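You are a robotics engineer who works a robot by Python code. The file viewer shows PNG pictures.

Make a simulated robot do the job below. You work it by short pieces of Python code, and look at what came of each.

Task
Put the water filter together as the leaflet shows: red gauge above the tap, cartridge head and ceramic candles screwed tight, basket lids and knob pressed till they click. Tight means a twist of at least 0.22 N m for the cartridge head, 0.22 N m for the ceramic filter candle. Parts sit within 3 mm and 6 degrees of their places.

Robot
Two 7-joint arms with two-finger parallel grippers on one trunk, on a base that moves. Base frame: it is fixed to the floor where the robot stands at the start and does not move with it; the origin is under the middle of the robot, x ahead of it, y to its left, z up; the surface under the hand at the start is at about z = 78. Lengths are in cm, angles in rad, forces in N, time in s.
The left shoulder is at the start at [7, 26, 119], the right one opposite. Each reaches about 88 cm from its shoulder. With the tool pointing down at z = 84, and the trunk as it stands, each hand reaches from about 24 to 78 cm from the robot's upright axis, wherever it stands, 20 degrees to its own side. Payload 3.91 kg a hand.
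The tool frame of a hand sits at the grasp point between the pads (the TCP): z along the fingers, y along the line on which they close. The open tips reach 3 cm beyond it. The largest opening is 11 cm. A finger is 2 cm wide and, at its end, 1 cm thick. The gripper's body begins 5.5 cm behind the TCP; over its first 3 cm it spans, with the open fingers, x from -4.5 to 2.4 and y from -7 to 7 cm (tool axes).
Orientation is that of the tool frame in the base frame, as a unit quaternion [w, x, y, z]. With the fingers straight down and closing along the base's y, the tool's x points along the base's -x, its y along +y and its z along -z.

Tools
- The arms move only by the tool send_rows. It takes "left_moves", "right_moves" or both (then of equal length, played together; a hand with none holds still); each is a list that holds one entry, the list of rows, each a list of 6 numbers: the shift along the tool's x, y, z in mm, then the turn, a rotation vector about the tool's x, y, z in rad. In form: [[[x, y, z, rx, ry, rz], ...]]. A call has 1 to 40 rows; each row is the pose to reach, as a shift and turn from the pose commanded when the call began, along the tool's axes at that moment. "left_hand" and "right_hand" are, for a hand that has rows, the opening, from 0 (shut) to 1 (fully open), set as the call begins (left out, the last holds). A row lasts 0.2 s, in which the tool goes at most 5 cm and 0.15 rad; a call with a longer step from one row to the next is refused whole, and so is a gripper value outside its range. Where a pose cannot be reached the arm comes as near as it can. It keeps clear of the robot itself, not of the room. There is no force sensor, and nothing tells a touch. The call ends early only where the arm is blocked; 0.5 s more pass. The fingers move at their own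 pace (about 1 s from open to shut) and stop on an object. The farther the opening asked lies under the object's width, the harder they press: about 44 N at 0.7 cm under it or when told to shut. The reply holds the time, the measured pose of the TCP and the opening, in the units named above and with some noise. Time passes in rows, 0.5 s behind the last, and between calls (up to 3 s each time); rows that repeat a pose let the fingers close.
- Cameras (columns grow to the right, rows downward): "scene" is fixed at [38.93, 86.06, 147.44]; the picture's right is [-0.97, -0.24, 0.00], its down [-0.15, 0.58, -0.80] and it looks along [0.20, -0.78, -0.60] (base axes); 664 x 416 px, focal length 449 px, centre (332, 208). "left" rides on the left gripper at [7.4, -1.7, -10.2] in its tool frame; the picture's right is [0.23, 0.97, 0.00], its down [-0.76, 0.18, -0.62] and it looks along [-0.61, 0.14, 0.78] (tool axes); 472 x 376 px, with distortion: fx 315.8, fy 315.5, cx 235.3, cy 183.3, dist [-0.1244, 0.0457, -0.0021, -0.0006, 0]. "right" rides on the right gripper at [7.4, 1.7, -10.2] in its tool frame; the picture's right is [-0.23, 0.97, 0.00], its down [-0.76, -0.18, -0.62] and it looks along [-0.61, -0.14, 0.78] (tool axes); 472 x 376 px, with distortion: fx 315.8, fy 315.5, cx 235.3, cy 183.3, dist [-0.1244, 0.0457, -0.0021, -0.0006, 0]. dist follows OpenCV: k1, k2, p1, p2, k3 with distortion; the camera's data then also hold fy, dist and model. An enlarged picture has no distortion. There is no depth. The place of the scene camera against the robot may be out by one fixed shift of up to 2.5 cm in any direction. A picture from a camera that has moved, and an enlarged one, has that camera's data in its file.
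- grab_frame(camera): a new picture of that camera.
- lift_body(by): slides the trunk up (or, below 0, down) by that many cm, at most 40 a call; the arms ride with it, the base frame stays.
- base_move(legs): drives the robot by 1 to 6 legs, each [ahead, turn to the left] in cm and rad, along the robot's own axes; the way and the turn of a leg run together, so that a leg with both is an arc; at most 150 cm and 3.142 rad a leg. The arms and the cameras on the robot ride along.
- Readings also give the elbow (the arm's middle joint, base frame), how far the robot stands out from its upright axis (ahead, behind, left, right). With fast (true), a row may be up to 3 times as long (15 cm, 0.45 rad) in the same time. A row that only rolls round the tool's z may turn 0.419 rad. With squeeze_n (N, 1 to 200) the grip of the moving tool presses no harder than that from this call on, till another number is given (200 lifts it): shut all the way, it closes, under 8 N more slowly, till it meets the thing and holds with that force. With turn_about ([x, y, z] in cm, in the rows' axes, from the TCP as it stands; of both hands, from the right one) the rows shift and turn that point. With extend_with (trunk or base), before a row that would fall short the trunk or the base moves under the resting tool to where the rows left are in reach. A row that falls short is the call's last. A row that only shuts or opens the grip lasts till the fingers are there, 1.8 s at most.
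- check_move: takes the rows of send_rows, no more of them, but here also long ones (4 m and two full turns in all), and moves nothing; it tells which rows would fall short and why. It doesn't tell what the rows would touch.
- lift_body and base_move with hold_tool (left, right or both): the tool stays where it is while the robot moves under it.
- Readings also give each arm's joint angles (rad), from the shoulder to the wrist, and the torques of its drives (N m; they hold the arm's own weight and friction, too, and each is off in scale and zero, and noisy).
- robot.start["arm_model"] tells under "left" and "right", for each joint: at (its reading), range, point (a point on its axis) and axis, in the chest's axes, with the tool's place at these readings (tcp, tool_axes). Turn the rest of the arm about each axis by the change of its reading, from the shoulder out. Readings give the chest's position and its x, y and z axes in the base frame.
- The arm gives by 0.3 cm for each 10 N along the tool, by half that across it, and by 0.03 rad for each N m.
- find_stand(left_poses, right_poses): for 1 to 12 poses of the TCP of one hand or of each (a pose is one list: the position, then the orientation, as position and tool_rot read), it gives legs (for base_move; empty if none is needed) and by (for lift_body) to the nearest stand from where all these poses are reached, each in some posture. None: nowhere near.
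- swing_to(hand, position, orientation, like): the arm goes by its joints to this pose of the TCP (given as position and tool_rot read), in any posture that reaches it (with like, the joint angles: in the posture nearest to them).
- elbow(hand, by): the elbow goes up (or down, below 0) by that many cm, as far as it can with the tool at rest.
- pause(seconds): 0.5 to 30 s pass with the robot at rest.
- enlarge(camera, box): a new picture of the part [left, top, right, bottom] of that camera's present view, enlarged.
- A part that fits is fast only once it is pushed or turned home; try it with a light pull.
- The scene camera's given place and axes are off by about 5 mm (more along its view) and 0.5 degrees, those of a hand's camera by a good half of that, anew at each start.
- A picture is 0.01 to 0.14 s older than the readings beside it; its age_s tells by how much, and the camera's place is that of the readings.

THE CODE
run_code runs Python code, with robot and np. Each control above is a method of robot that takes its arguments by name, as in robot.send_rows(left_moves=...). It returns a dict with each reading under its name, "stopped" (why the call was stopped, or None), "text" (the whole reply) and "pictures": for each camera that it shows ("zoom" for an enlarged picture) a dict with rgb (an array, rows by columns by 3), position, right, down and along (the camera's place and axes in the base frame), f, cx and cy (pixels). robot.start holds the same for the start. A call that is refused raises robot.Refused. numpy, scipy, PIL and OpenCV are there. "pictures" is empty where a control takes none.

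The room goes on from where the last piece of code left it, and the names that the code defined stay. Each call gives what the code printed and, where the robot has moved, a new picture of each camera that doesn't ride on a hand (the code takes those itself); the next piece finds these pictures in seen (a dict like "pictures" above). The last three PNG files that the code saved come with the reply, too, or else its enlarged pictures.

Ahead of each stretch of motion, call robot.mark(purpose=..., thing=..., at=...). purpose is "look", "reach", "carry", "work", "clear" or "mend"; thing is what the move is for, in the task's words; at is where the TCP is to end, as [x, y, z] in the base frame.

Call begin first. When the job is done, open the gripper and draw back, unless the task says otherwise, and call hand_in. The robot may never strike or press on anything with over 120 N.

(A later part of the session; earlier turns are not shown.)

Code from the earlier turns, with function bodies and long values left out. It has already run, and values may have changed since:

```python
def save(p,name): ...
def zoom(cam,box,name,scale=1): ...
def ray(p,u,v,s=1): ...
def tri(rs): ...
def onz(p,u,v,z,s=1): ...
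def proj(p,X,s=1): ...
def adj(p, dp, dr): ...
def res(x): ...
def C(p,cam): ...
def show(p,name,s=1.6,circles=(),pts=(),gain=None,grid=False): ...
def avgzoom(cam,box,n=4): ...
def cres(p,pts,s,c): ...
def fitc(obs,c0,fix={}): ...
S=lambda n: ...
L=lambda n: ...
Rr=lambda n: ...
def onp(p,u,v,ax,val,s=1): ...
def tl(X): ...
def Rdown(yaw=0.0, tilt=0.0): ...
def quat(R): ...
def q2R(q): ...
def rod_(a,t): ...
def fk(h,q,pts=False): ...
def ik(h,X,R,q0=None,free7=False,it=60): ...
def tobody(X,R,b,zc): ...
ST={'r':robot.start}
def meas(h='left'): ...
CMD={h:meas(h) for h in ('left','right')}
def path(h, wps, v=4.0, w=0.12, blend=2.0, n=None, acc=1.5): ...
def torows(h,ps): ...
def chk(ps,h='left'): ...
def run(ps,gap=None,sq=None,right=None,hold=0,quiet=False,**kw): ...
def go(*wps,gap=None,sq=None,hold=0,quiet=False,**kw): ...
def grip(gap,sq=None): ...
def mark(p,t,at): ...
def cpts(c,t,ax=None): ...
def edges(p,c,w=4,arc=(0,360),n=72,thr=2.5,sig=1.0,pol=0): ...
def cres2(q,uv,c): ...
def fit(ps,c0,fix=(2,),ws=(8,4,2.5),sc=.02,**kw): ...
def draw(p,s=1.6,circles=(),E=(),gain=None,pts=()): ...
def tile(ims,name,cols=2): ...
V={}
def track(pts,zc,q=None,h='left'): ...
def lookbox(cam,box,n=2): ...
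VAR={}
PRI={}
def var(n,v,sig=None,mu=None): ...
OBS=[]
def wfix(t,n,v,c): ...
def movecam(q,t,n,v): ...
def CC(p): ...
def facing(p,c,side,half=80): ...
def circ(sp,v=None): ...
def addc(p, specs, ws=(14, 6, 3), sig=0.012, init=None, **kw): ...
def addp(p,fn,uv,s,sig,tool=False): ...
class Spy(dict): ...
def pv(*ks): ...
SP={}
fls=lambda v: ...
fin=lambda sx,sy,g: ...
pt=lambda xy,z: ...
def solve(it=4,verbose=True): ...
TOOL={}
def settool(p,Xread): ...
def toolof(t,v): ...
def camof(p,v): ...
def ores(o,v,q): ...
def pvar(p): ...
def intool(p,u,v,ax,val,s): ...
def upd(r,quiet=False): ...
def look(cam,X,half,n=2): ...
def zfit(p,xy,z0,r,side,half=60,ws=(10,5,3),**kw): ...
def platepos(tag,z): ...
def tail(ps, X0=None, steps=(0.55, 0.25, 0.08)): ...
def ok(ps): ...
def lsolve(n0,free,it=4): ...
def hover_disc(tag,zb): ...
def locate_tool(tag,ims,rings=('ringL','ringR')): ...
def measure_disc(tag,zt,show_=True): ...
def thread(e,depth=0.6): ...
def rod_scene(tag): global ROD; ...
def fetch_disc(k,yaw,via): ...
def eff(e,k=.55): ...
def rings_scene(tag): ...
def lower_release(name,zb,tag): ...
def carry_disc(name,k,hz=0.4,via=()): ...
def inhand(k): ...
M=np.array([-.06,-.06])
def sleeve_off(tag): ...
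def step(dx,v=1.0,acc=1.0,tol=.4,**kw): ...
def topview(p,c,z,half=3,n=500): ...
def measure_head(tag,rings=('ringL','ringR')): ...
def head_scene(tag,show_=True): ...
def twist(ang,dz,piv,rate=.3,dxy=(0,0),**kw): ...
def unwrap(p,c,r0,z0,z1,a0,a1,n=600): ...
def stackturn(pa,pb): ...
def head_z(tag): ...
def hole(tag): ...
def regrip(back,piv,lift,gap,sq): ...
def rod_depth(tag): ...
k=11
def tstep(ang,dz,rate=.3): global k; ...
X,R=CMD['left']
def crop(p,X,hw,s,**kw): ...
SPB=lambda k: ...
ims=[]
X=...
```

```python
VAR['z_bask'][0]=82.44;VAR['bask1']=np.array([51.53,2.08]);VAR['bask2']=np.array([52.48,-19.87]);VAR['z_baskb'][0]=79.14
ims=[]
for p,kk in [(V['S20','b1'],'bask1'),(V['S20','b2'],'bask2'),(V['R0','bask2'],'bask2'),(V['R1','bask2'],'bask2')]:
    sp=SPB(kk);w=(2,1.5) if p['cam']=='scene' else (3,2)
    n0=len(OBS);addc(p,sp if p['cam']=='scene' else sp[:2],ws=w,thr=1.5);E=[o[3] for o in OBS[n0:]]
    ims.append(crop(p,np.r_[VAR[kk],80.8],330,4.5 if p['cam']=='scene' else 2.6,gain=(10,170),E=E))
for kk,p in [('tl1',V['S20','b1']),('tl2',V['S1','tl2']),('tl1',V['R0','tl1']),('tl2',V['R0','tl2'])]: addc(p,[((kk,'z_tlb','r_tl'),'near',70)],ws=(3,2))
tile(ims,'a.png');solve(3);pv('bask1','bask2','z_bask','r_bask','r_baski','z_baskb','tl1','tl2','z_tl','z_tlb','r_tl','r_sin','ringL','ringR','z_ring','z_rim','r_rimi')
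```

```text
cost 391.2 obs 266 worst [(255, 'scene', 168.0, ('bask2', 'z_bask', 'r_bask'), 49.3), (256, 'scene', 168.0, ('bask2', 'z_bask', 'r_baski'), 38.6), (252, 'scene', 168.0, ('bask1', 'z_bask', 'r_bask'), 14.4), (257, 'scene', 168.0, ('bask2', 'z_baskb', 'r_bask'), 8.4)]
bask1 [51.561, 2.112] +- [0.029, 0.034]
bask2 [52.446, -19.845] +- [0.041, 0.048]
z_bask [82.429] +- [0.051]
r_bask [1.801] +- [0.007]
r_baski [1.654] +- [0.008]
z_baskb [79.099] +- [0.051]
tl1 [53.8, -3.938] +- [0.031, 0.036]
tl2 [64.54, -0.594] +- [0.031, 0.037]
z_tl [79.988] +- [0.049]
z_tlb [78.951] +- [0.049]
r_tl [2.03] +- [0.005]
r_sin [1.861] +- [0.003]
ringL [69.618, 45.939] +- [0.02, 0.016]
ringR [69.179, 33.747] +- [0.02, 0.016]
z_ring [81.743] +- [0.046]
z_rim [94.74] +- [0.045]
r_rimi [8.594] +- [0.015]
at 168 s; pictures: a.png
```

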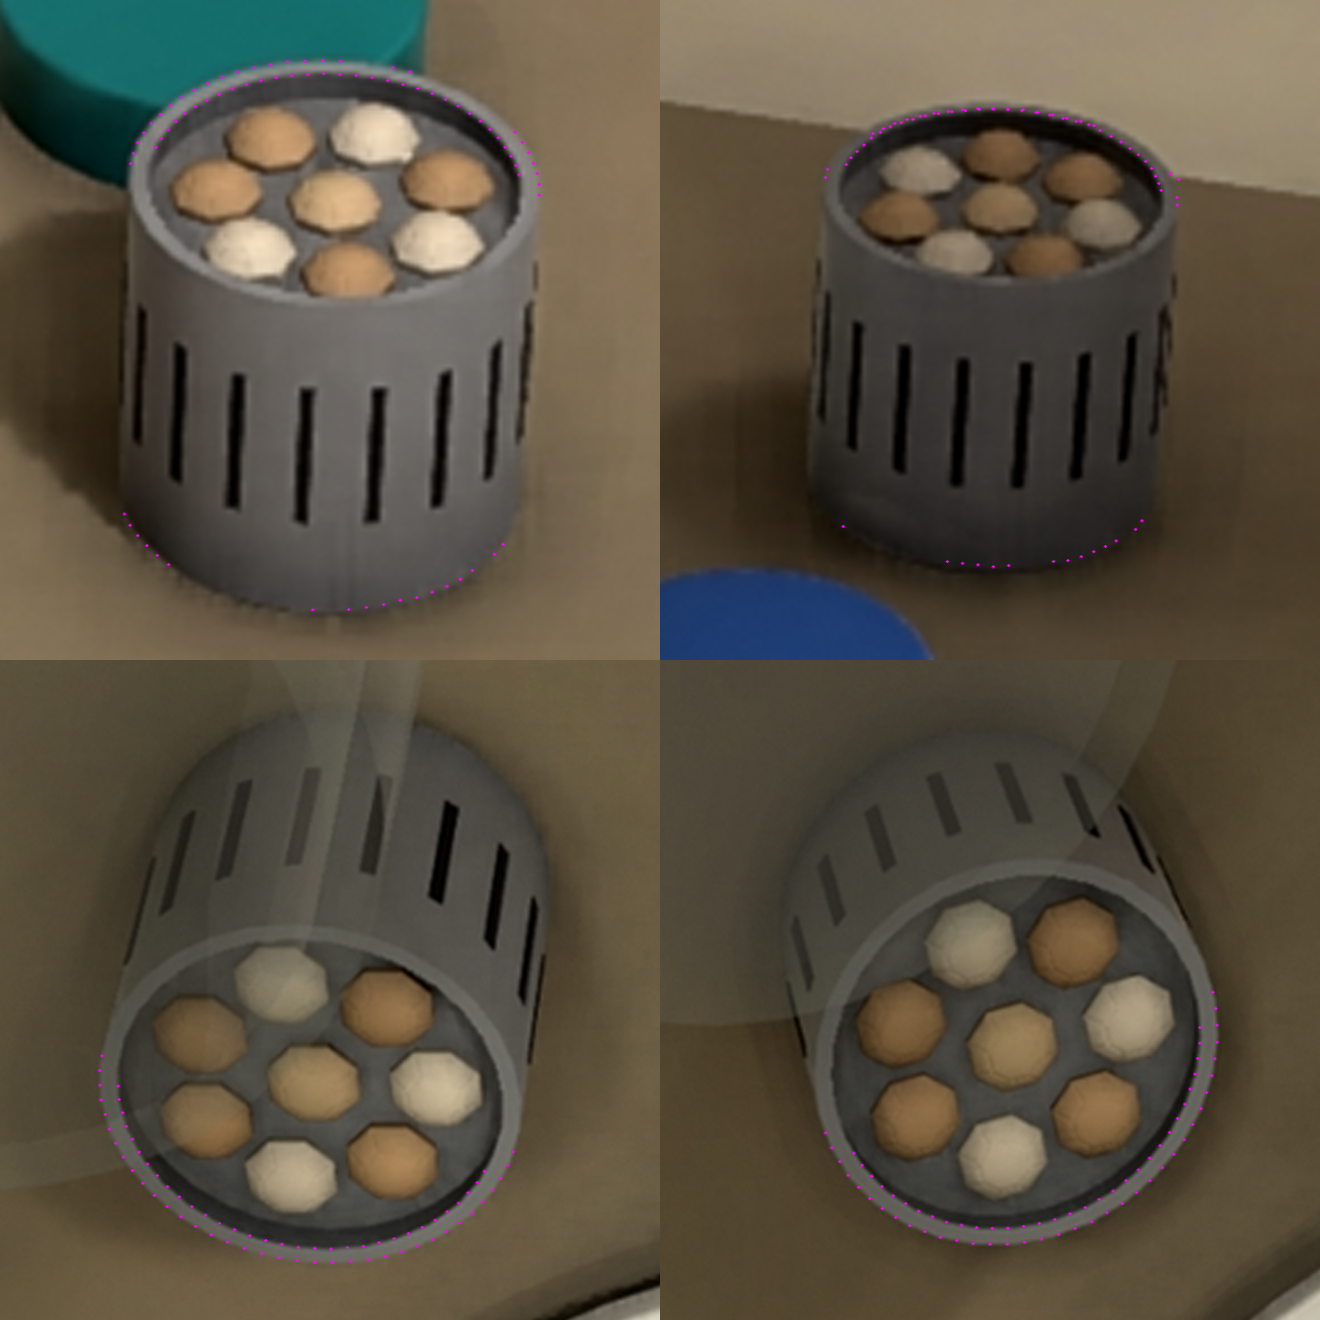

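```python
OBS[:]=[o for o in OBS if not(o[0]=='c' and o[2][0]=='bask2' and o[1]['cam']=='scene' and o[2][1]=='z_bask')];solve(2)
def yawof(R,ref):
    y=np.arctan2(-R[1,0],-R[0,0]);return y+2*np.pi*np.round((ref-y)/(2*np.pi))
u=VAR['ringL']-VAR['ringR'];AL=np.arctan2(u[1],u[0]);YL=AL-np.pi;YR=AL-2*np.pi;print(YL,YR)
X,R=CMD['left'];y0=yawof(R,-2.7);print(y0);c=VAR['tl1']-M
ps=ok(tail(path('left',[((X[0],X[1],99.8),R),((59,21,99.8),Rdown(y0*.55+YR*.45)),((c[0],c[1]+1,91),Rdown(YR)),((c[0],c[1],87),Rdown(YR)),((c[0],c[1],82.38),Rdown(YR))],blend=2.0,v=4.3,w=.14)))
mark('reach','basket lid',(c[0],c[1],82.4));run(ps)
p=look('left',np.r_[VAR['tl1'],80],3.5);V['tl1','pick']=p;n0=len(OBS)
SPT=lambda k:[((k,'z_tl','r_tl'),'far',90),((k,'z_tlb','r_tl'),'near',70)]
im=addc(p,SPT('tl1'),ws=(14,8,4,3));nk='n_left_%s'%ST['r']['time'];lsolve(n0,[nk]);X,R=toolof(ST['r']['time'],VAR)
print('lid in tool',R.T@(np.r_[VAR['tl1'],VAR['z_tl']]-X));rings_scene('x')
V['tl1','all']=lookbox('left',[1,1,471,375],2)
tile([im,draw(V['tl1','all'],1.4,circles=[circ(s[0]) for s in SPB('bask1')])],'a.png')
```

```text
cost 358.0 obs 264 worst [(260, 'scene', 168.0, ('tl1', 'z_tlb', 'r_tl'), 7.2), (255, 'scene', 168.0, ('bask2', 'z_baskb', 'r_bask'), 6.2), (85, 'scene', 15.0, ('pl5', 'z_pl5', 'r_plate'), 6.1), (129, 'scene', 20.1, 'p', 5.6)]
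-1.6067827238164445 -4.748375377406237
-2.674839180854437
t 172.9 stop None L [53.771 -3.857 82.288] read-cmd [-0.193 -0.024 -0.17 ] cam-cmd [ 0.009  0.062 -0.014] rerr [ 0.001 -0.002  0.002] gap 5.25 q [ 1.148  0.18  -2.028  1.393 -0.976 -0.321 -1.665] tau [18.5, -0.65, 5.88, 2.18, 0.26, 0.01, -0.06] zc 138.73
lid in tool [0.051 0.043 2.3  ]
tank shift [array([ 0.008, -0.021]), array([-0.001, -0.038])]
at 173 s; pictures: scene, a.png
```

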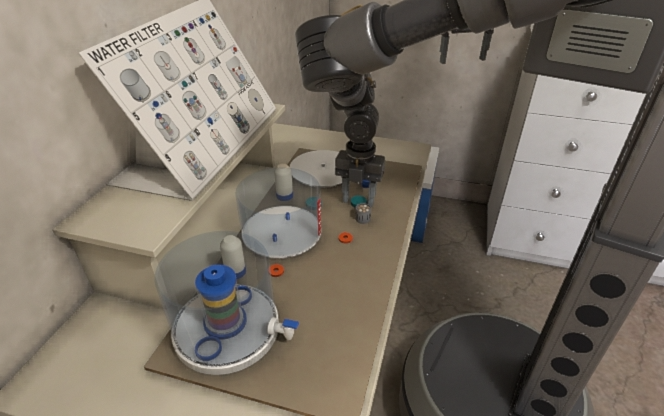

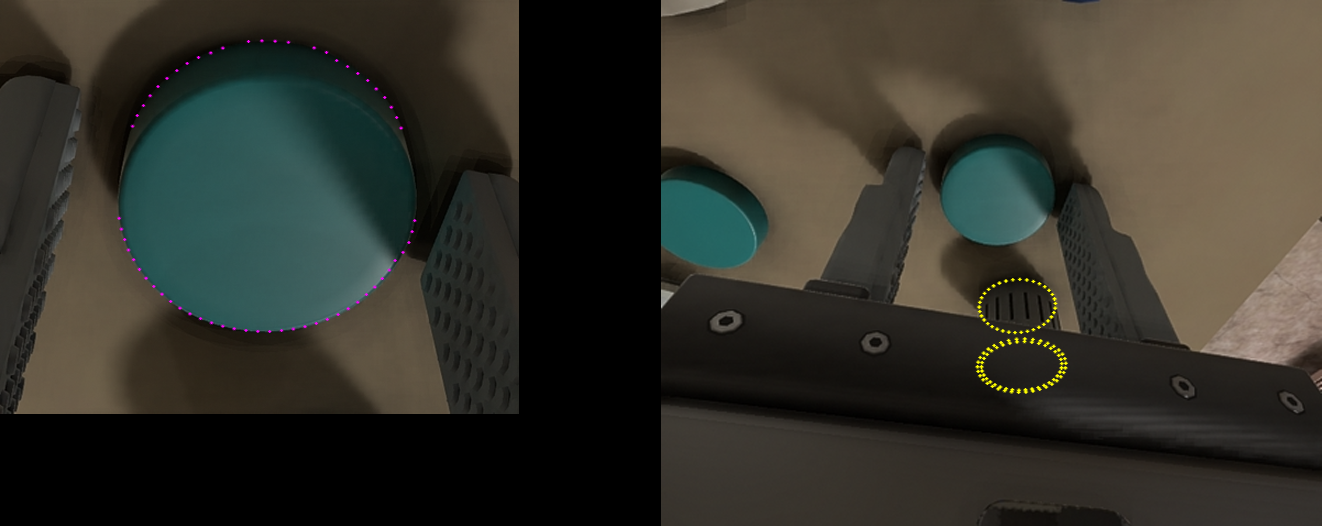

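```python
def lid_inhand(zt):
    t=ST['r']['time'];X,R=toolof(t,VAR);c=X+R@[0,0,zt];p=look('left',c,3.5)
    n0=len(OBS);var('lx',c[:2]);var('lzt',c[2]);var('lzb',c[2]-1.037);VAR['lx']=c[:2].copy();VAR['lzt'][0]=c[2];VAR['lzb'][0]=c[2]-1.037
    im=addc(p,[(('lx','lzt','r_tl'),'far',65),(('lx','lzb','r_tl'),'near',65)],ws=(12,6,3),pol=(1,-.5,-.5));lsolve(n0,['lx']);del OBS[n0:]
    o=R.T@(np.r_[VAR['lx'],c[2]]-X);print('lid top in tool',o);return o,im
def to_basket(kb,yaw):
    X,R=CMD['left'];R2=Rdown(yaw);oh=R2@(LT+[0,0,1.04]);H=np.r_[VAR[kb]-M-oh[:2],82.43+.3-oh[2]-.03]
    ps=ok(tail(path('left',[((X[0],X[1],87.6),R),((H[0],H[1],87.8),R2),(H,R2)],blend=1.2,v=3)))
    mark('carry','basket lid',H-[0,0,1]);run(ps)
grip(0,sq=35);LT,im=lid_inhand(2.3)
to_basket('bask1',YR)
def lid_vs_basket(kb,tag):
    t=ST['r']['time'];X,R=toolof(t,VAR);c=X+R@LT
    ph=look('left',np.r_[VAR[kb],81.5],3.8,4);ps_=look('scene',np.r_[VAR[kb],82],4,6);V[tag,'h']=ph;V[tag,'s']=ps_
    cb,Eb,st=fit(ph,np.r_[VAR[kb],VAR['z_baskb'],1.8],fix=(2,3),ws=(8,4,3),arc=facing(ph,c,'near',85),thr=1.2)
    print('hand: lid - basket',c[:2]-cb[:2],'lid bottom z',c[2]-1.04,st,'tool-cmd',X-CMD['left'][0],'basket seen - map',cb[:2]-VAR[kb])
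    n0=len(OBS);VAR['lx']=c[:2].copy();VAR['lzt'][0]=c[2];VAR['lzb'][0]=c[2]-1.037
    addc(ps_,[(('lx','lzt','r_tl'),'far',90),(('lx','lzb','r_tl'),'near',85)],ws=(5,3,2),pol=(1,-.5,-.5));E=[o[3] for o in OBS[n0:]];lsolve(n0,['lx']);del OBS[n0:]
    print('scene: lid - basket',VAR['lx']-VAR[kb])
    tile([draw(ph,1.5,E=Eb,gain=(0,140)),crop(ps_,np.r_[VAR[kb],81.6],282,3.2,E=E,gain=(10,170),circles=[np.r_[VAR[kb],VAR['z_baskb'],1.8]])],'a.png')
    return c[:2]-cb[:2],VAR['lx']-VAR[kb]
eh,es=lid_vs_basket('bask1','LB1')
```

```text
t 174.1 stop None L [53.798 -3.947 82.273] read-cmd [-0.153 -0.074 -0.13 ] cam-cmd [ 0.022 -0.068 -0.085] rerr [-0.001 -0.001  0.004] gap 4.0 q [ 1.148  0.18  -2.028  1.391 -0.977 -0.319 -1.667] tau [18.22, -0.59, 5.47, 2.04, -0.03, 0.01, -0.12] zc 138.73
lid top in tool [0.029 0.002 2.3  ]
t 176.0 stop None L [51.467  2.204 85.998] read-cmd [-0.199  0.036 -0.07 ] cam-cmd [-0.106 -0.116 -0.013] rerr [ 0.    -0.004  0.002] gap 4.0 q [ 1.208  0.351 -2.037  1.717 -1.025 -0.421 -1.548] tau [17.13, 0.07, 5.27, 2.57, 0.2, -0.13, -0.2] zc 138.57
hand: lid - basket [-0.024  0.083] lid bottom z 82.65831393041128 (33, 0.003) tool-cmd [-0.153 -0.04  -0.042] basket seen - map [-0.06  -0.062]
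scene: lid - basket [-0.007 -0.033]
at 176 s; pictures: scene, a.png
```

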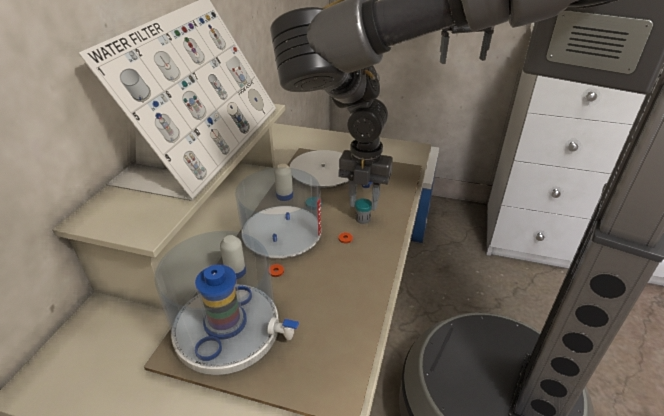

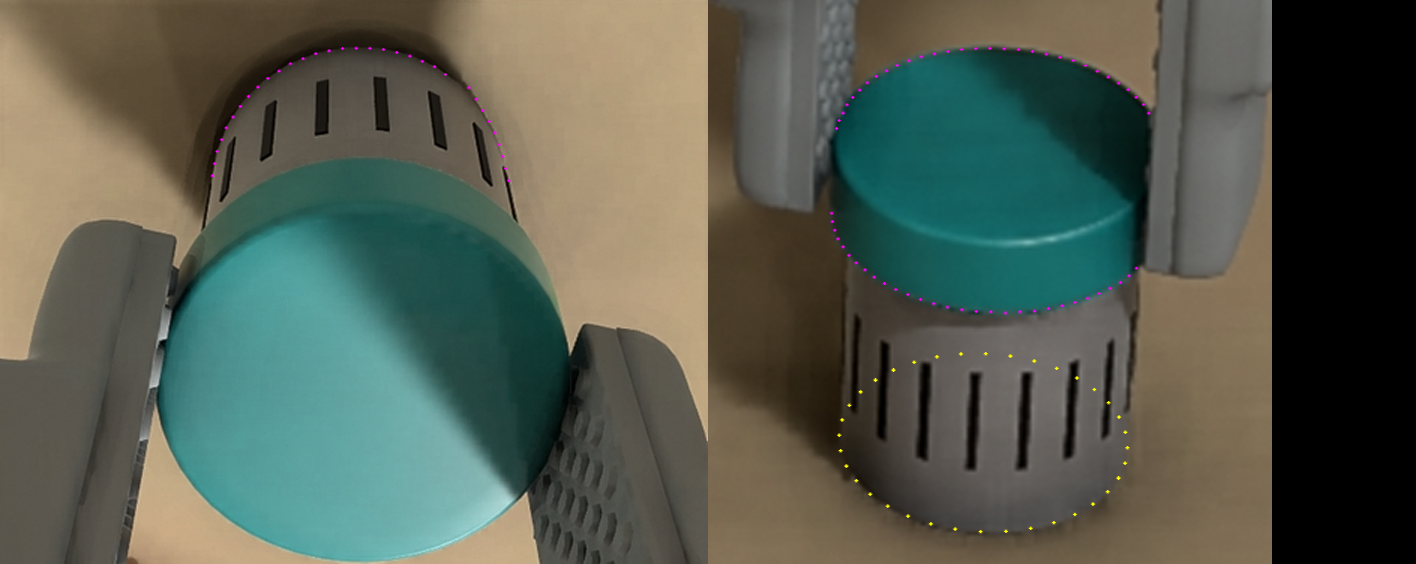

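```python
mark('work','basket lid',np.r_[VAR['bask1'],85.0])
X,R=CMD['left'];d=np.array([.01,-.04,0])
r=run([(X+d+[0,0,-.15],R),(X+d+[0,0,-.45],R),(X+d+[0,0,-.75],R),(X+d+[0,0,-1.05],R)])
def lidz(kb,tag,z0):
    ps_=look('scene',np.r_[VAR[kb],82],4,6);V[tag,'s']=ps_;c=np.r_[VAR[kb],z0,2.03]
    c1,E1,st=fit(ps_,c,fix=(1,3),ws=(10,5,3),arc=facing(ps_,c,'near',80),pol=(1,-.5,-.5))
    c2,E2,st2=fit(ps_,c1+[0,0,1.037,0],fix=(1,3),ws=(5,3),arc=facing(ps_,c,'far',80),pol=(1,-.5,-.5))
    print('lid bottom',c1[:3],'top',c2[:3]);ph=look('left',np.r_[VAR[kb],81.5],3.8,3)
    tile([draw(ph,1.5,gain=(0,140)),crop(ps_,np.r_[VAR[kb],81.4],282,3.2,E=E1+E2,gain=(10,170),circles=[np.r_[VAR[kb],VAR['z_baskb'],1.8]])],'a.png');return c1[2]
z=lidz('bask1','LB2',TOOL[r['time']][0][2]-3.34)
```

```text
t 177.3 stop None L [51.521  2.283 85.158] read-cmd [-0.139  0.146  0.19 ] cam-cmd [-0.076  0.012  0.146] rerr [ 0.001 -0.002  0.002] gap 4.0 q [ 1.19   0.347 -2.042  1.691 -1.007 -0.424 -1.571] tau [17.61, 0.2, 5.56, 2.57, 0.11, 0.03, -0.12] zc 138.58
lid bottom [51.552  2.155 81.744] top [51.558  2.155 82.76 ]
at 177 s; pictures: scene, a.png
```

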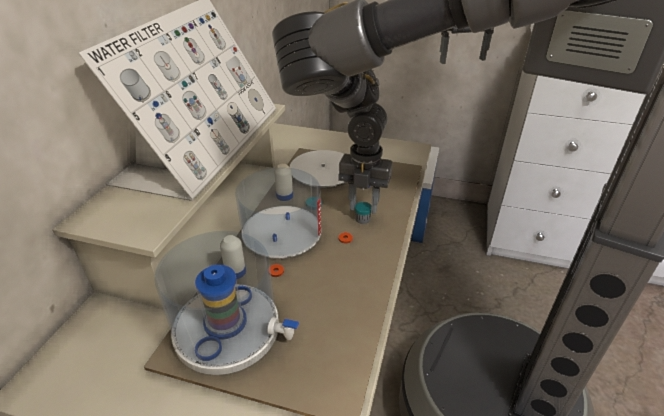

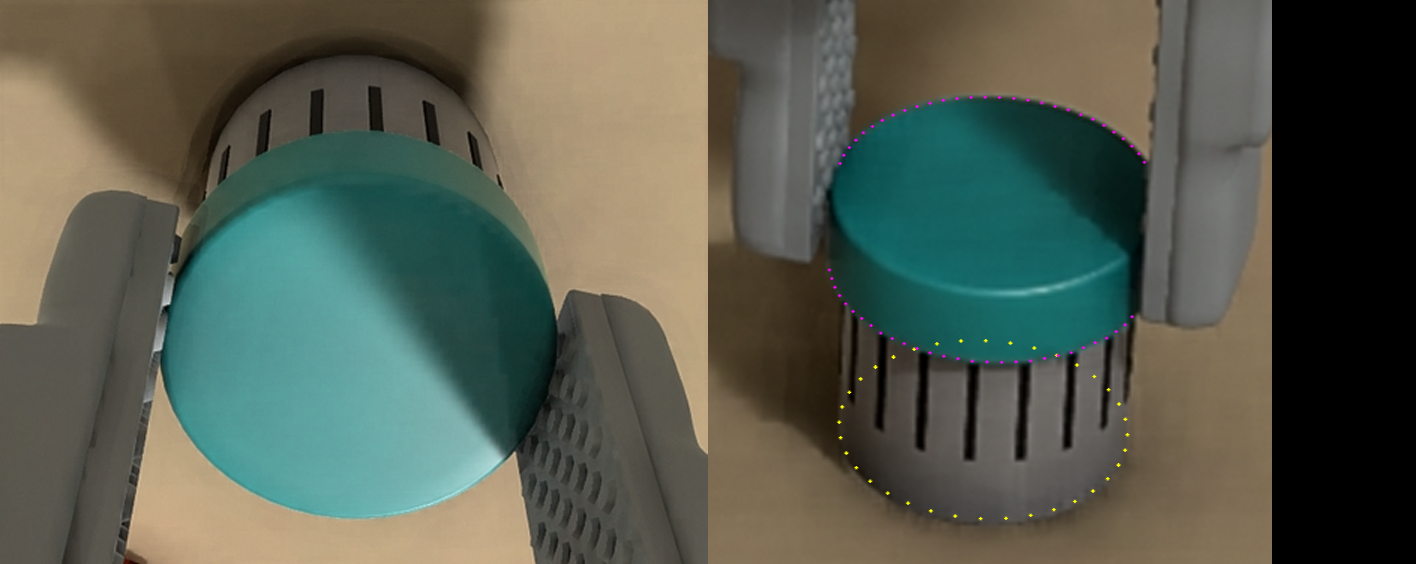

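```python
X,R=CMD['left']
r=run([(X+[0,0,-.3],R),(X+[0,0,-.6],R),(X+[0,0,-.85],R)])
z=lidz('bask1','LB3',81.6);lid_inhand(2.3)[0]
```

```text
t 178.1 stop None L [51.479  2.242 84.965] read-cmd [-0.179  0.046  0.82 ] cam-cmd [-0.121  0.03   0.83 ] rerr [-0.001 -0.     0.   ] gap 4.0 q [ 1.187  0.347 -2.042  1.681 -1.    -0.421 -1.583] tau [12.02, 1.03, 2.66, 0.36, 0.27, -0.28, -0.21] zc 138.53
lid bottom [51.556  2.155 81.642] top [51.568  2.155 82.656]
lid top in tool [0.033 0.001 2.3  ]
at 178 s; pictures: scene, a.png
```

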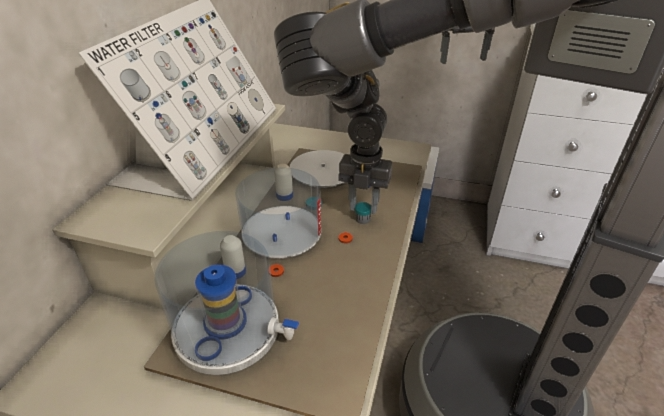

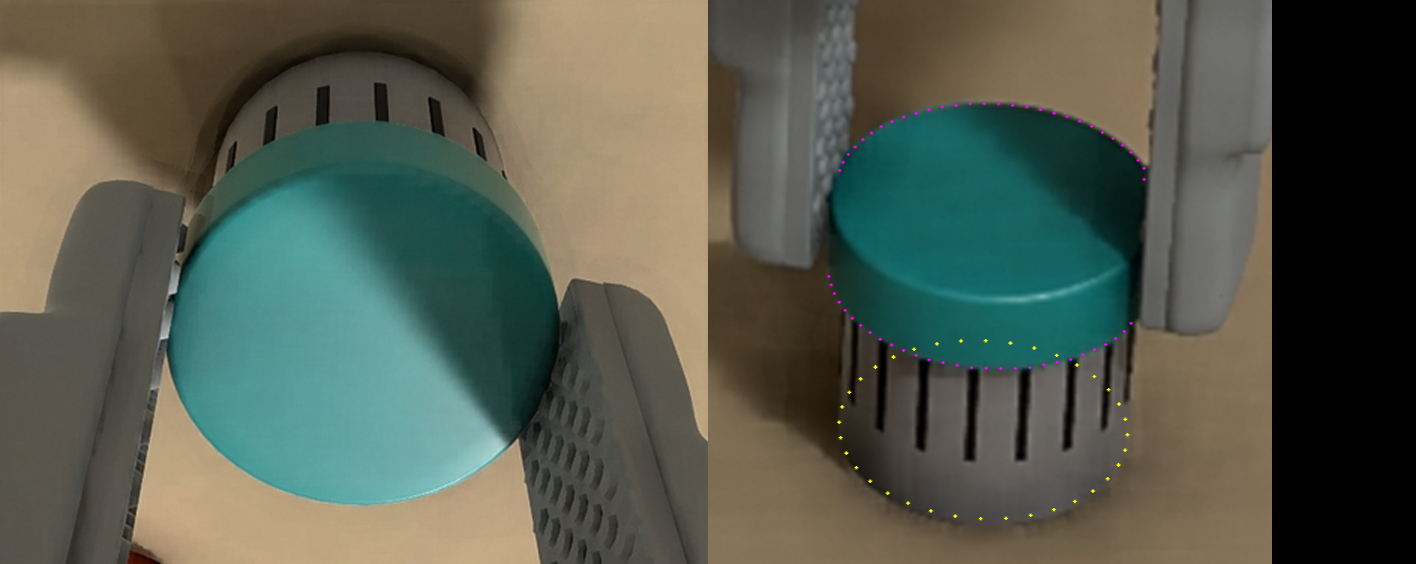

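```python
X,R=CMD['left']
r=run([(X+[0,0,-.25],R),(X+[0,0,-.5],R)])
z=lidz('bask1','LB4',81.6);lid_inhand(2.3)[0]
X,R=CMD['left']
r=go((X+[0,0,3.0],R),v=1.2,acc=1)
X,R=toolof(r['time'],VAR);p=look('scene',X-[0,0,4],4,4);ph=look('left',X-[0,0,4],3.8,3)
tile([draw(ph,1.5,gain=(0,140)),crop(p,X-[0,0,4],282,3.2,gain=(10,170))],'b.png')
```

```text
t 178.7 stop None L [51.442  2.212 84.95 ] read-cmd [-0.189  0.026  1.31 ] cam-cmd [-0.185 -0.01   1.309] rerr [ 0.002 -0.003  0.002] gap 4.0 q [ 1.187  0.344 -2.042  1.676 -1.004 -0.421 -1.581] tau [7.44, 1.01, 0.64, 0.53, 0.94, -0.18, -0.12] zc 138.66
lid bottom [51.544  2.155 81.656] top [51.565  2.155 82.662]
lid top in tool [ 0.029 -0.001  2.3  ]
t 180.0 stop None L [51.718  2.224 86.627] read-cmd [ 0.071  0.086 -0.   ] cam-cmd [ 0.107 -0.045 -0.026] rerr [0.002 0.001 0.004] gap 4.0 q [ 1.218  0.358 -2.028  1.735 -1.042 -0.417 -1.536] tau [16.54, 0.0, 6.16, 2.04, 0.17, 0.05, -0.15] zc 138.56
at 180 s; pictures: scene, a.png, b.png
```

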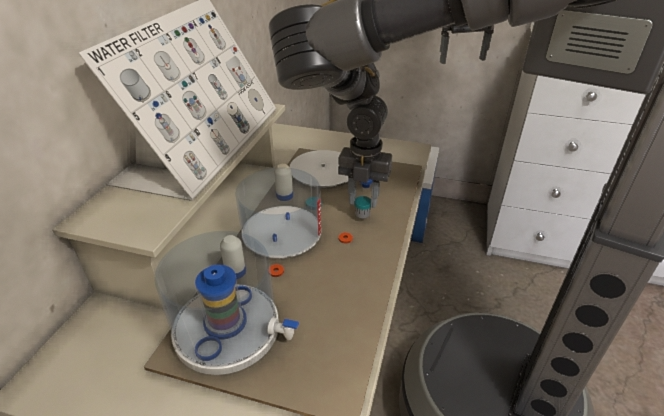

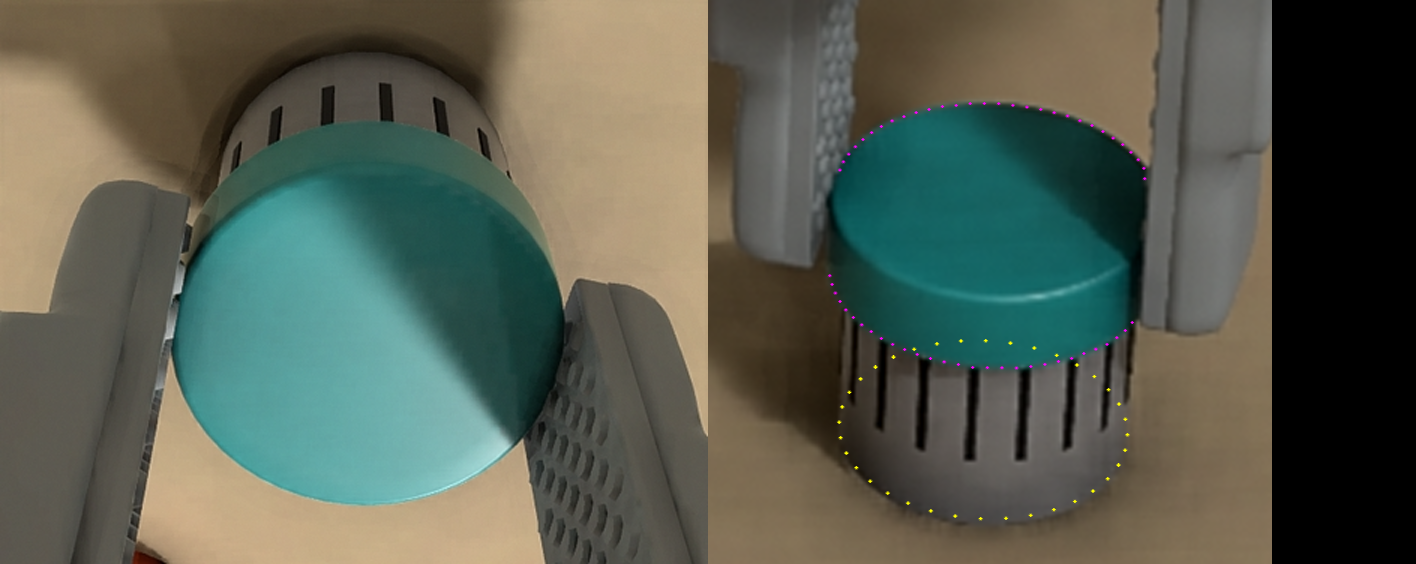

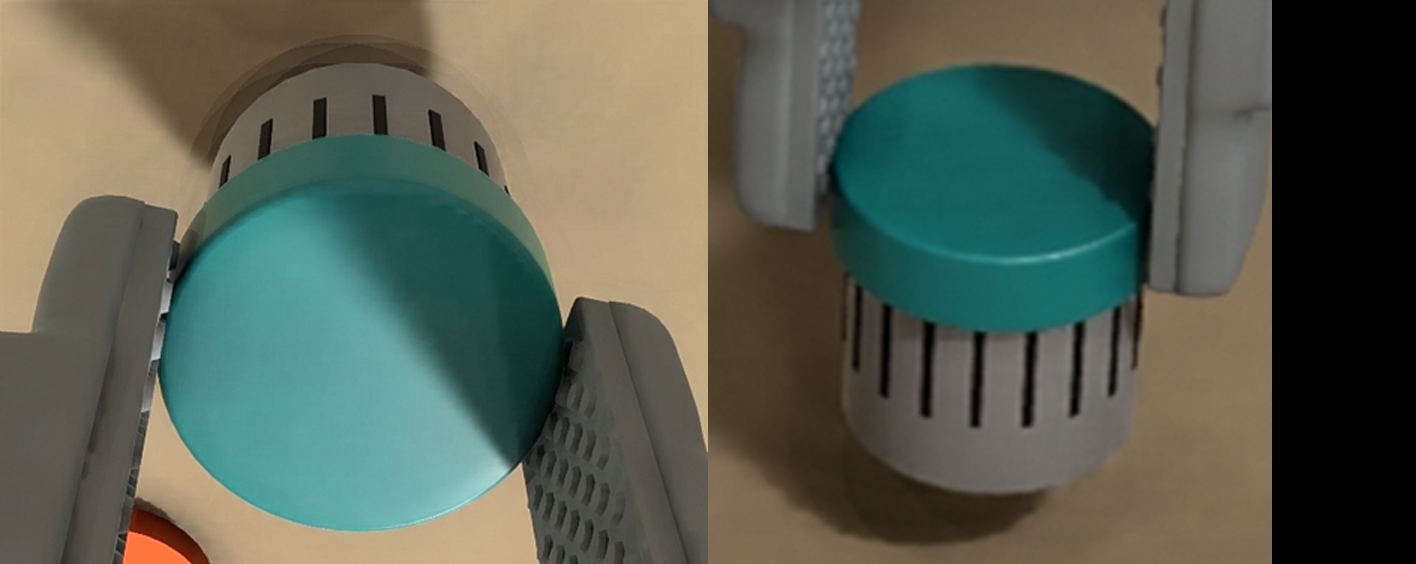

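```python
def bask_inhand():
    t=ST['r']['time'];X,R=toolof(t,VAR);c=X+R@(LT+[0,0,3.56]);p=look('left',c+[0,0,1.5],3.5,4)
    cb,E,st=fit(p,np.r_[c,1.8],fix=(2,3),ws=(6,3,2.5),arc=facing(p,c,'near',70),thr=1.2);o=R.T@(cb[:3]-X);print('basket lower edge in tool',o,st);return o,draw(p,1.3,E=E,gain=(0,140))
BB,im=bask_inhand()
def to_ring(kr,yaw,via):
    X,R=CMD['left'];R2=Rdown(yaw);oh=R2@BB;H=np.r_[VAR[kr]-M-oh[:2],89.85]
    ps=ok(tail(path('left',[((X[0],X[1],93),R)]+[(a,R2) for a in via]+[(np.r_[H[:2],102.6],R2),(np.r_[H[:2],97],R2),(H,R2)],blend=1.8,v=3.8)))
    mark('carry','basket with its lid',H);run(ps)
to_ring('ringR',YR,[(57,12,101.5)])
ph=look('left',np.r_[VAR['ringR'],83],4,6);ps_=look('scene',np.r_[VAR['ringR'],84],5,6);V['BR1','h']=ph;V['BR1','s']=ps_
X,R=toolof(ST['r']['time'],VAR);cb=X+R@BB;print(cb[:2]-VAR['ringR'],cb[2])
cs=[circ(s[0]) for s in SP['ringR']]+[np.r_[cb,1.8]]
tile([draw(ph,1.7,circles=cs,gain=(10,160)),draw(ps_,1.5,circles=cs)],'a.png');save(ST['pic'],'b.png')
```

```text
basket lower edge in tool [ 0.051 -0.003  5.86 ] (28, 0.004)
t 184.4 stop None L [69.041 33.792 89.863] read-cmd [-0.269 -0.038 -0.04 ] cam-cmd [-0.128 -0.095  0.065] rerr [ 0.001 -0.001  0.002] gap 4.0 q [ 1.351  0.949 -2.091  1.335 -0.86   0.024 -2.449] tau [16.42, 3.45, 5.5, 0.86, 0.02, 0.05, -0.02] zc 138.51
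[-0.132 -0.001] 84.0026401517336
at 184 s; pictures: scene, a.png, b.png
```

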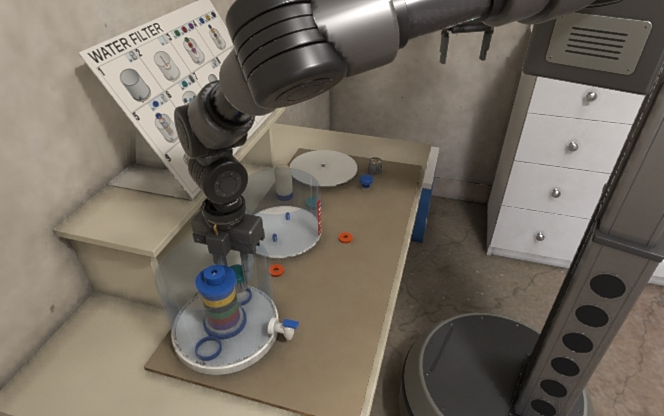

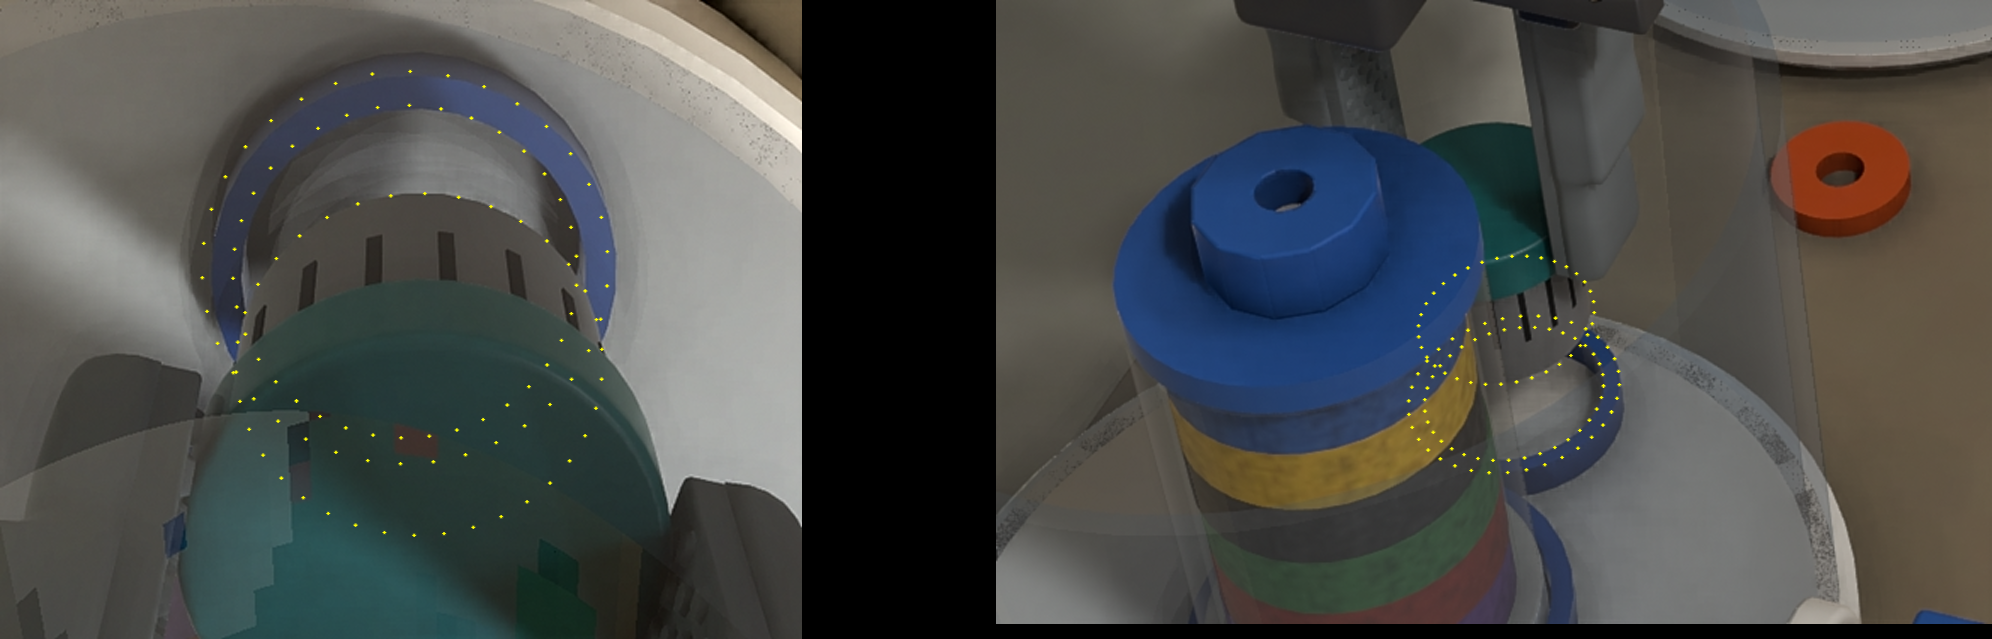

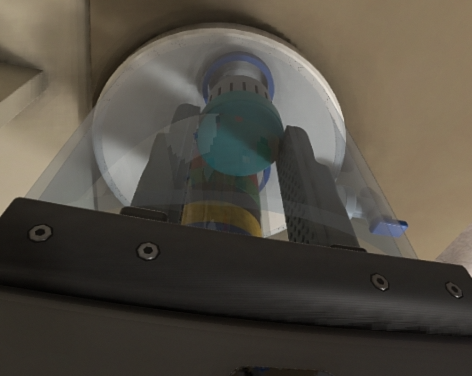

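```python
def basket_vs_ring(kr,tag):
    t=ST['r']['time'];X,R=toolof(t,VAR);ph=look('left',np.r_[VAR[kr],82.3],3.4,6);V[tag,'h']=ph
    c=np.r_[VAR[kr],81.743,1.861];ci,Ei,st=fit(ph,c,fix=(2,3),ws=(12,6,3,2.5),arc=facing(ph,c,'near',85),pol=(-1,-.4,1.4))
    c=np.r_[ci[:2],80.95,2.195];co,Eo,st2=fit(ph,c,fix=(2,3),ws=(4,2.5),arc=facing(ph,c,'near',75),pol=(1,.4,-1.4))
    c=np.r_[X+R@BB,1.8];cb,Eb,st3=fit(ph,c,fix=(2,3),ws=(4,2.5),arc=facing(ph,c,'near',70),thr=1.2)
    print('basket - ring(inner)',cb[:2]-ci[:2],'(outer)',cb[:2]-co[:2],'predicted basket',c[:2]-cb[:2],st,st2,st3,'tool z',X[2])
    tile([draw(ph,2,E=Ei+Eo+Eb,gain=(10,160))],'a.png');return cb[:2]-(ci[:2]+co[:2])/2
e=basket_vs_ring('ringR','BR1')
```

```text
basket - ring(inner) [-0.033 -0.021] (outer) [ 0.089 -0.258] predicted basket [0.002 0.   ] (33, 0.003) (15, 0.006) (28, 0.003) tool z 89.86265117760041
at 184 s; pictures: a.png
```

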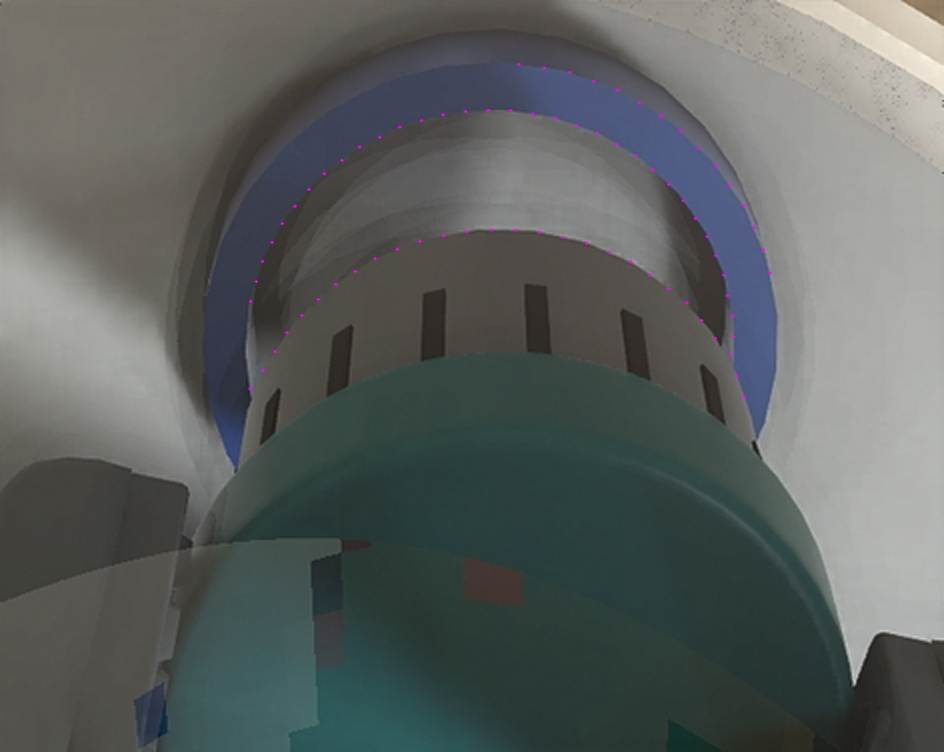

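```python
def basket_vs_ring(kr,tag):
    t=ST['r']['time'];X,R=toolof(t,VAR);ph=look('left',np.r_[VAR[kr],82.3],3.4,6);V[tag,'h']=ph
    c=np.r_[VAR[kr],81.743,1.861];ci,Ei,st=fit(ph,c,fix=(2,3),ws=(12,6,3,2.5),arc=facing(ph,c,'near',85),pol=(-1,-.4,1.4))
    c=np.r_[X+R@BB,1.8];cb,Eb,st3=fit(ph,c,fix=(2,3),ws=(4,2.5),arc=facing(ph,c,'near',70),thr=1.2)
    print('basket - ring',cb[:2]-ci[:2],'predicted basket',c[:2]-cb[:2],st,st3,'tool z',X[2])
    tile([draw(ph,2,E=Ei+Eb,gain=(10,160))],'a.png');return cb[:2]-ci[:2]
X,R=CMD['left'];run([(X+[.025,.015,-.25],R)],gap=0,sq=5,hold=2)
e=basket_vs_ring('ringR','BR2')
```

```text
t 185.0 stop None L [69.196 33.788 89.551] read-cmd [-0.054 -0.093 -0.07 ] cam-cmd [-0.082 -0.078 -0.027] rerr [ 0.002 -0.001  0.   ] gap 4.04 q [ 1.342  0.944 -2.091  1.321 -0.855  0.028 -2.454] tau [15.9, 2.76, 5.6, 0.22, 0.13, -0.02, -0.08] zc 138.51
basket - ring [0.056 0.005] predicted basket [ 0.005 -0.   ] (32, 0.002) (27, 0.003) tool z 89.55131195387303
at 185 s; pictures: scene, a.png
```

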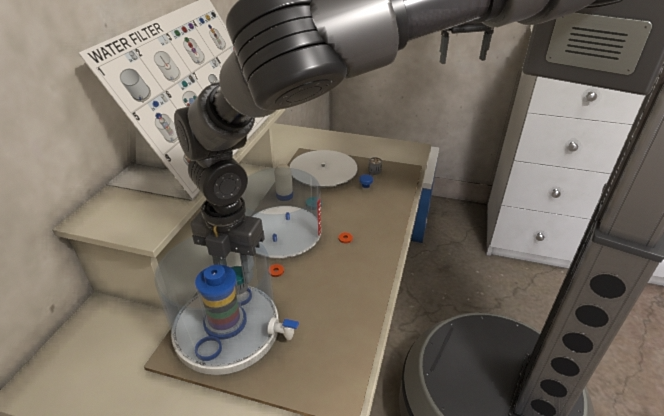

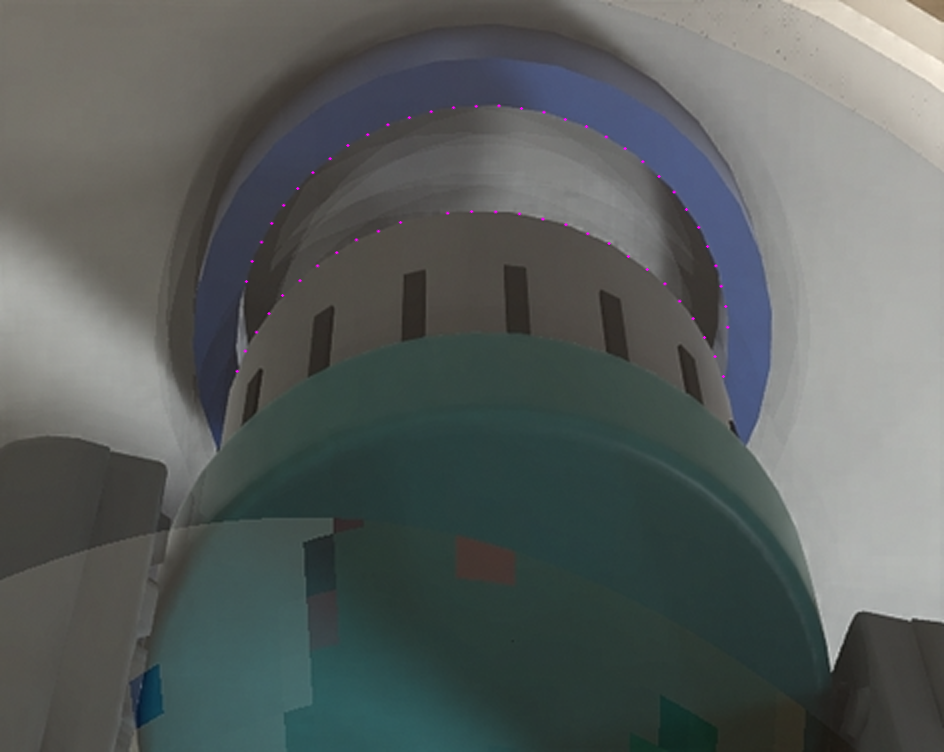

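```python
X,R=CMD['left'];run([(X+[-.04,0,0],R)])
e=basket_vs_ring('ringR','BR3')
def drop_basket(kr,tag):
    mark('clear','basket with its lid',np.r_[VAR[kr],99.8])
    grip(4.55)
    ph=look('left',np.r_[VAR[kr],83],4,4);ps_=look('scene',np.r_[VAR[kr],83],4,4);V[tag,'h']=ph;V[tag,'s']=ps_
    cs=[np.r_[VAR[kr],84.67,2.03],np.r_[VAR[kr],81.743,1.861]]
    tile([draw(ph,1.6,circles=cs,gain=(10,160)),draw(ps_,1.45,circles=cs)],'b.png')
if np.linalg.norm(e)<.04: drop_basket('ringR','BR4')
```

```text
t 185.3 stop None L [69.188 33.787 89.571] read-cmd [-0.024 -0.093 -0.05 ] cam-cmd [-0.049 -0.079 -0.009] rerr [ 0.002 -0.001  0.   ] gap 4.04 q [ 1.342  0.944 -2.091  1.321 -0.855  0.028 -2.454] tau [16.46, 3.59, 6.49, 0.35, 0.17, 0.02, -0.14] zc 138.51
basket - ring [0.049 0.004] predicted basket [ 0.004 -0.001] (32, 0.002) (25, 0.003) tool z 89.57051852014365
at 185 s; pictures: scene, a.png
```

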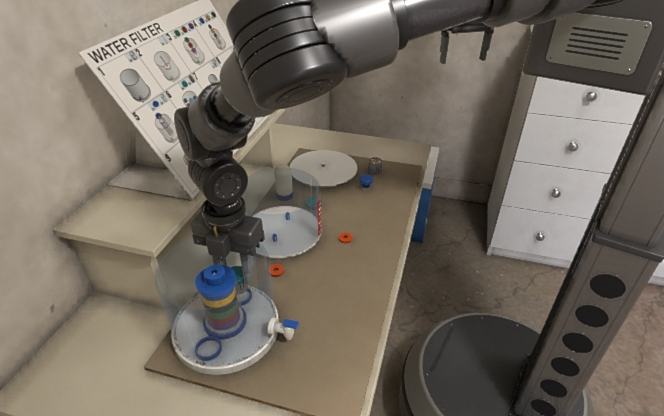

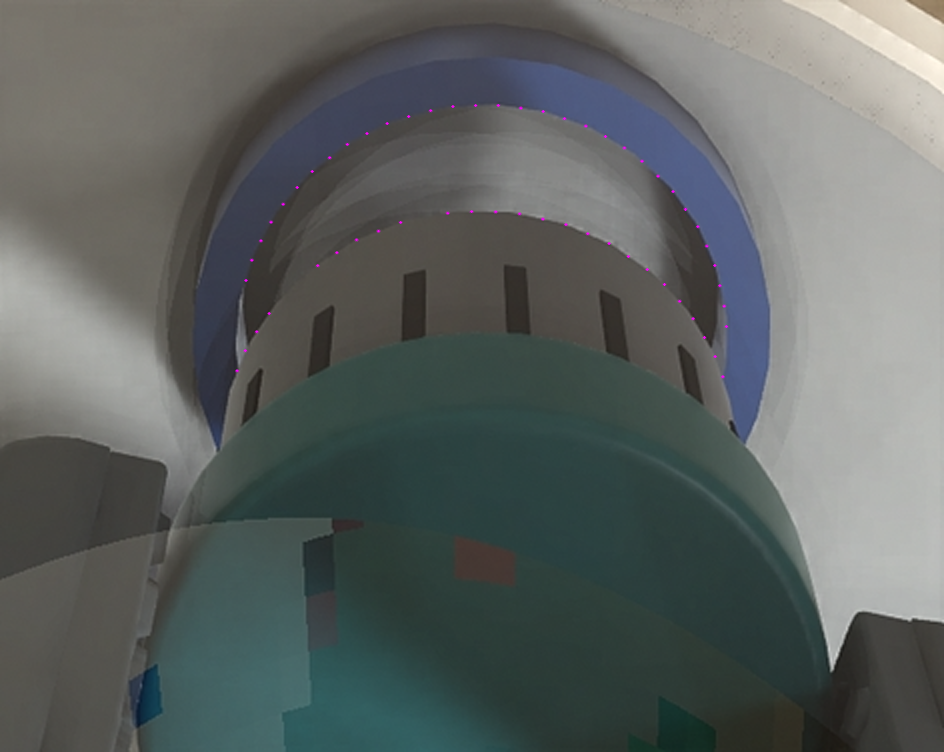

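```python
X,R=CMD['left'];run([(X+[-.04,0,0],R)],hold=1)
e=basket_vs_ring('ringR','BR3')
if np.linalg.norm(e)<.052: drop_basket('ringR','BR4')
```

```text
t 185.8 stop None L [69.052 33.807 89.693] read-cmd [-0.124 -0.093  0.07 ] cam-cmd [-0.141 -0.04   0.115] rerr [ 0.001 -0.001  0.002] gap 4.04 q [ 1.344  0.948 -2.091  1.326 -0.855  0.026 -2.452] tau [15.42, 2.41, 5.54, -0.38, 0.15, 0.12, -0.17] zc 138.51
basket - ring [-0.046  0.081] predicted basket [ 0.003 -0.   ] (33, 0.003) (25, 0.003) tool z 89.69255007032785
at 186 s; pictures: scene, a.png
```

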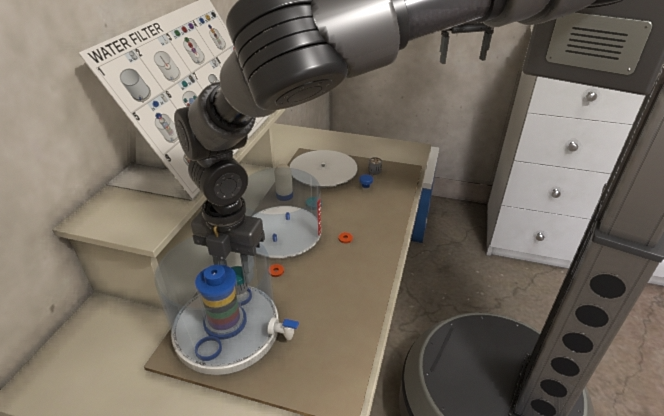

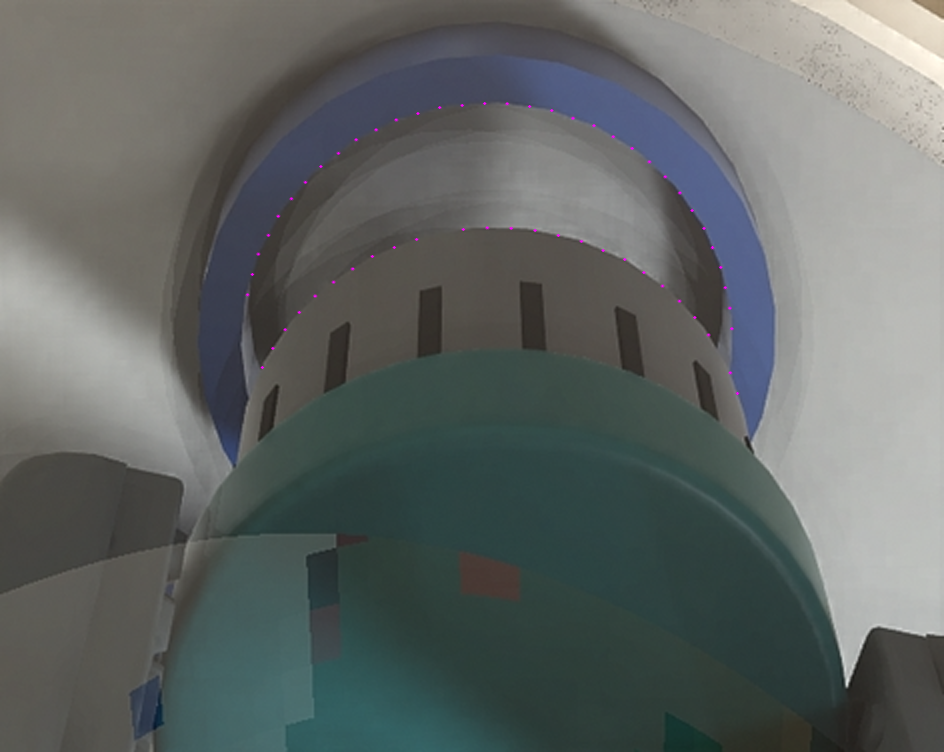

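```python
X,R=CMD['left'];run([(X+[.015,0,-.11],R)],hold=1)
e=basket_vs_ring('ringR','BR3')
if np.linalg.norm(e)<.06: drop_basket('ringR','BR4')
```

```text
t 186.5 stop None L [69.076 33.823 89.575] read-cmd [-0.109 -0.073  0.13 ] cam-cmd [-0.137 -0.027  0.04 ] rerr [ 0.    -0.001  0.002] gap 4.04 q [ 1.344  0.948 -2.091  1.325 -0.855  0.028 -2.454] tau [14.75, 2.39, 5.07, 0.65, 0.31, 0.03, -0.18] zc 138.51
basket - ring [-0.015  0.114] predicted basket [ 0. -0.] (32, 0.002) (27, 0.003) tool z 89.5749312122748
at 187 s; pictures: scene, a.png
```

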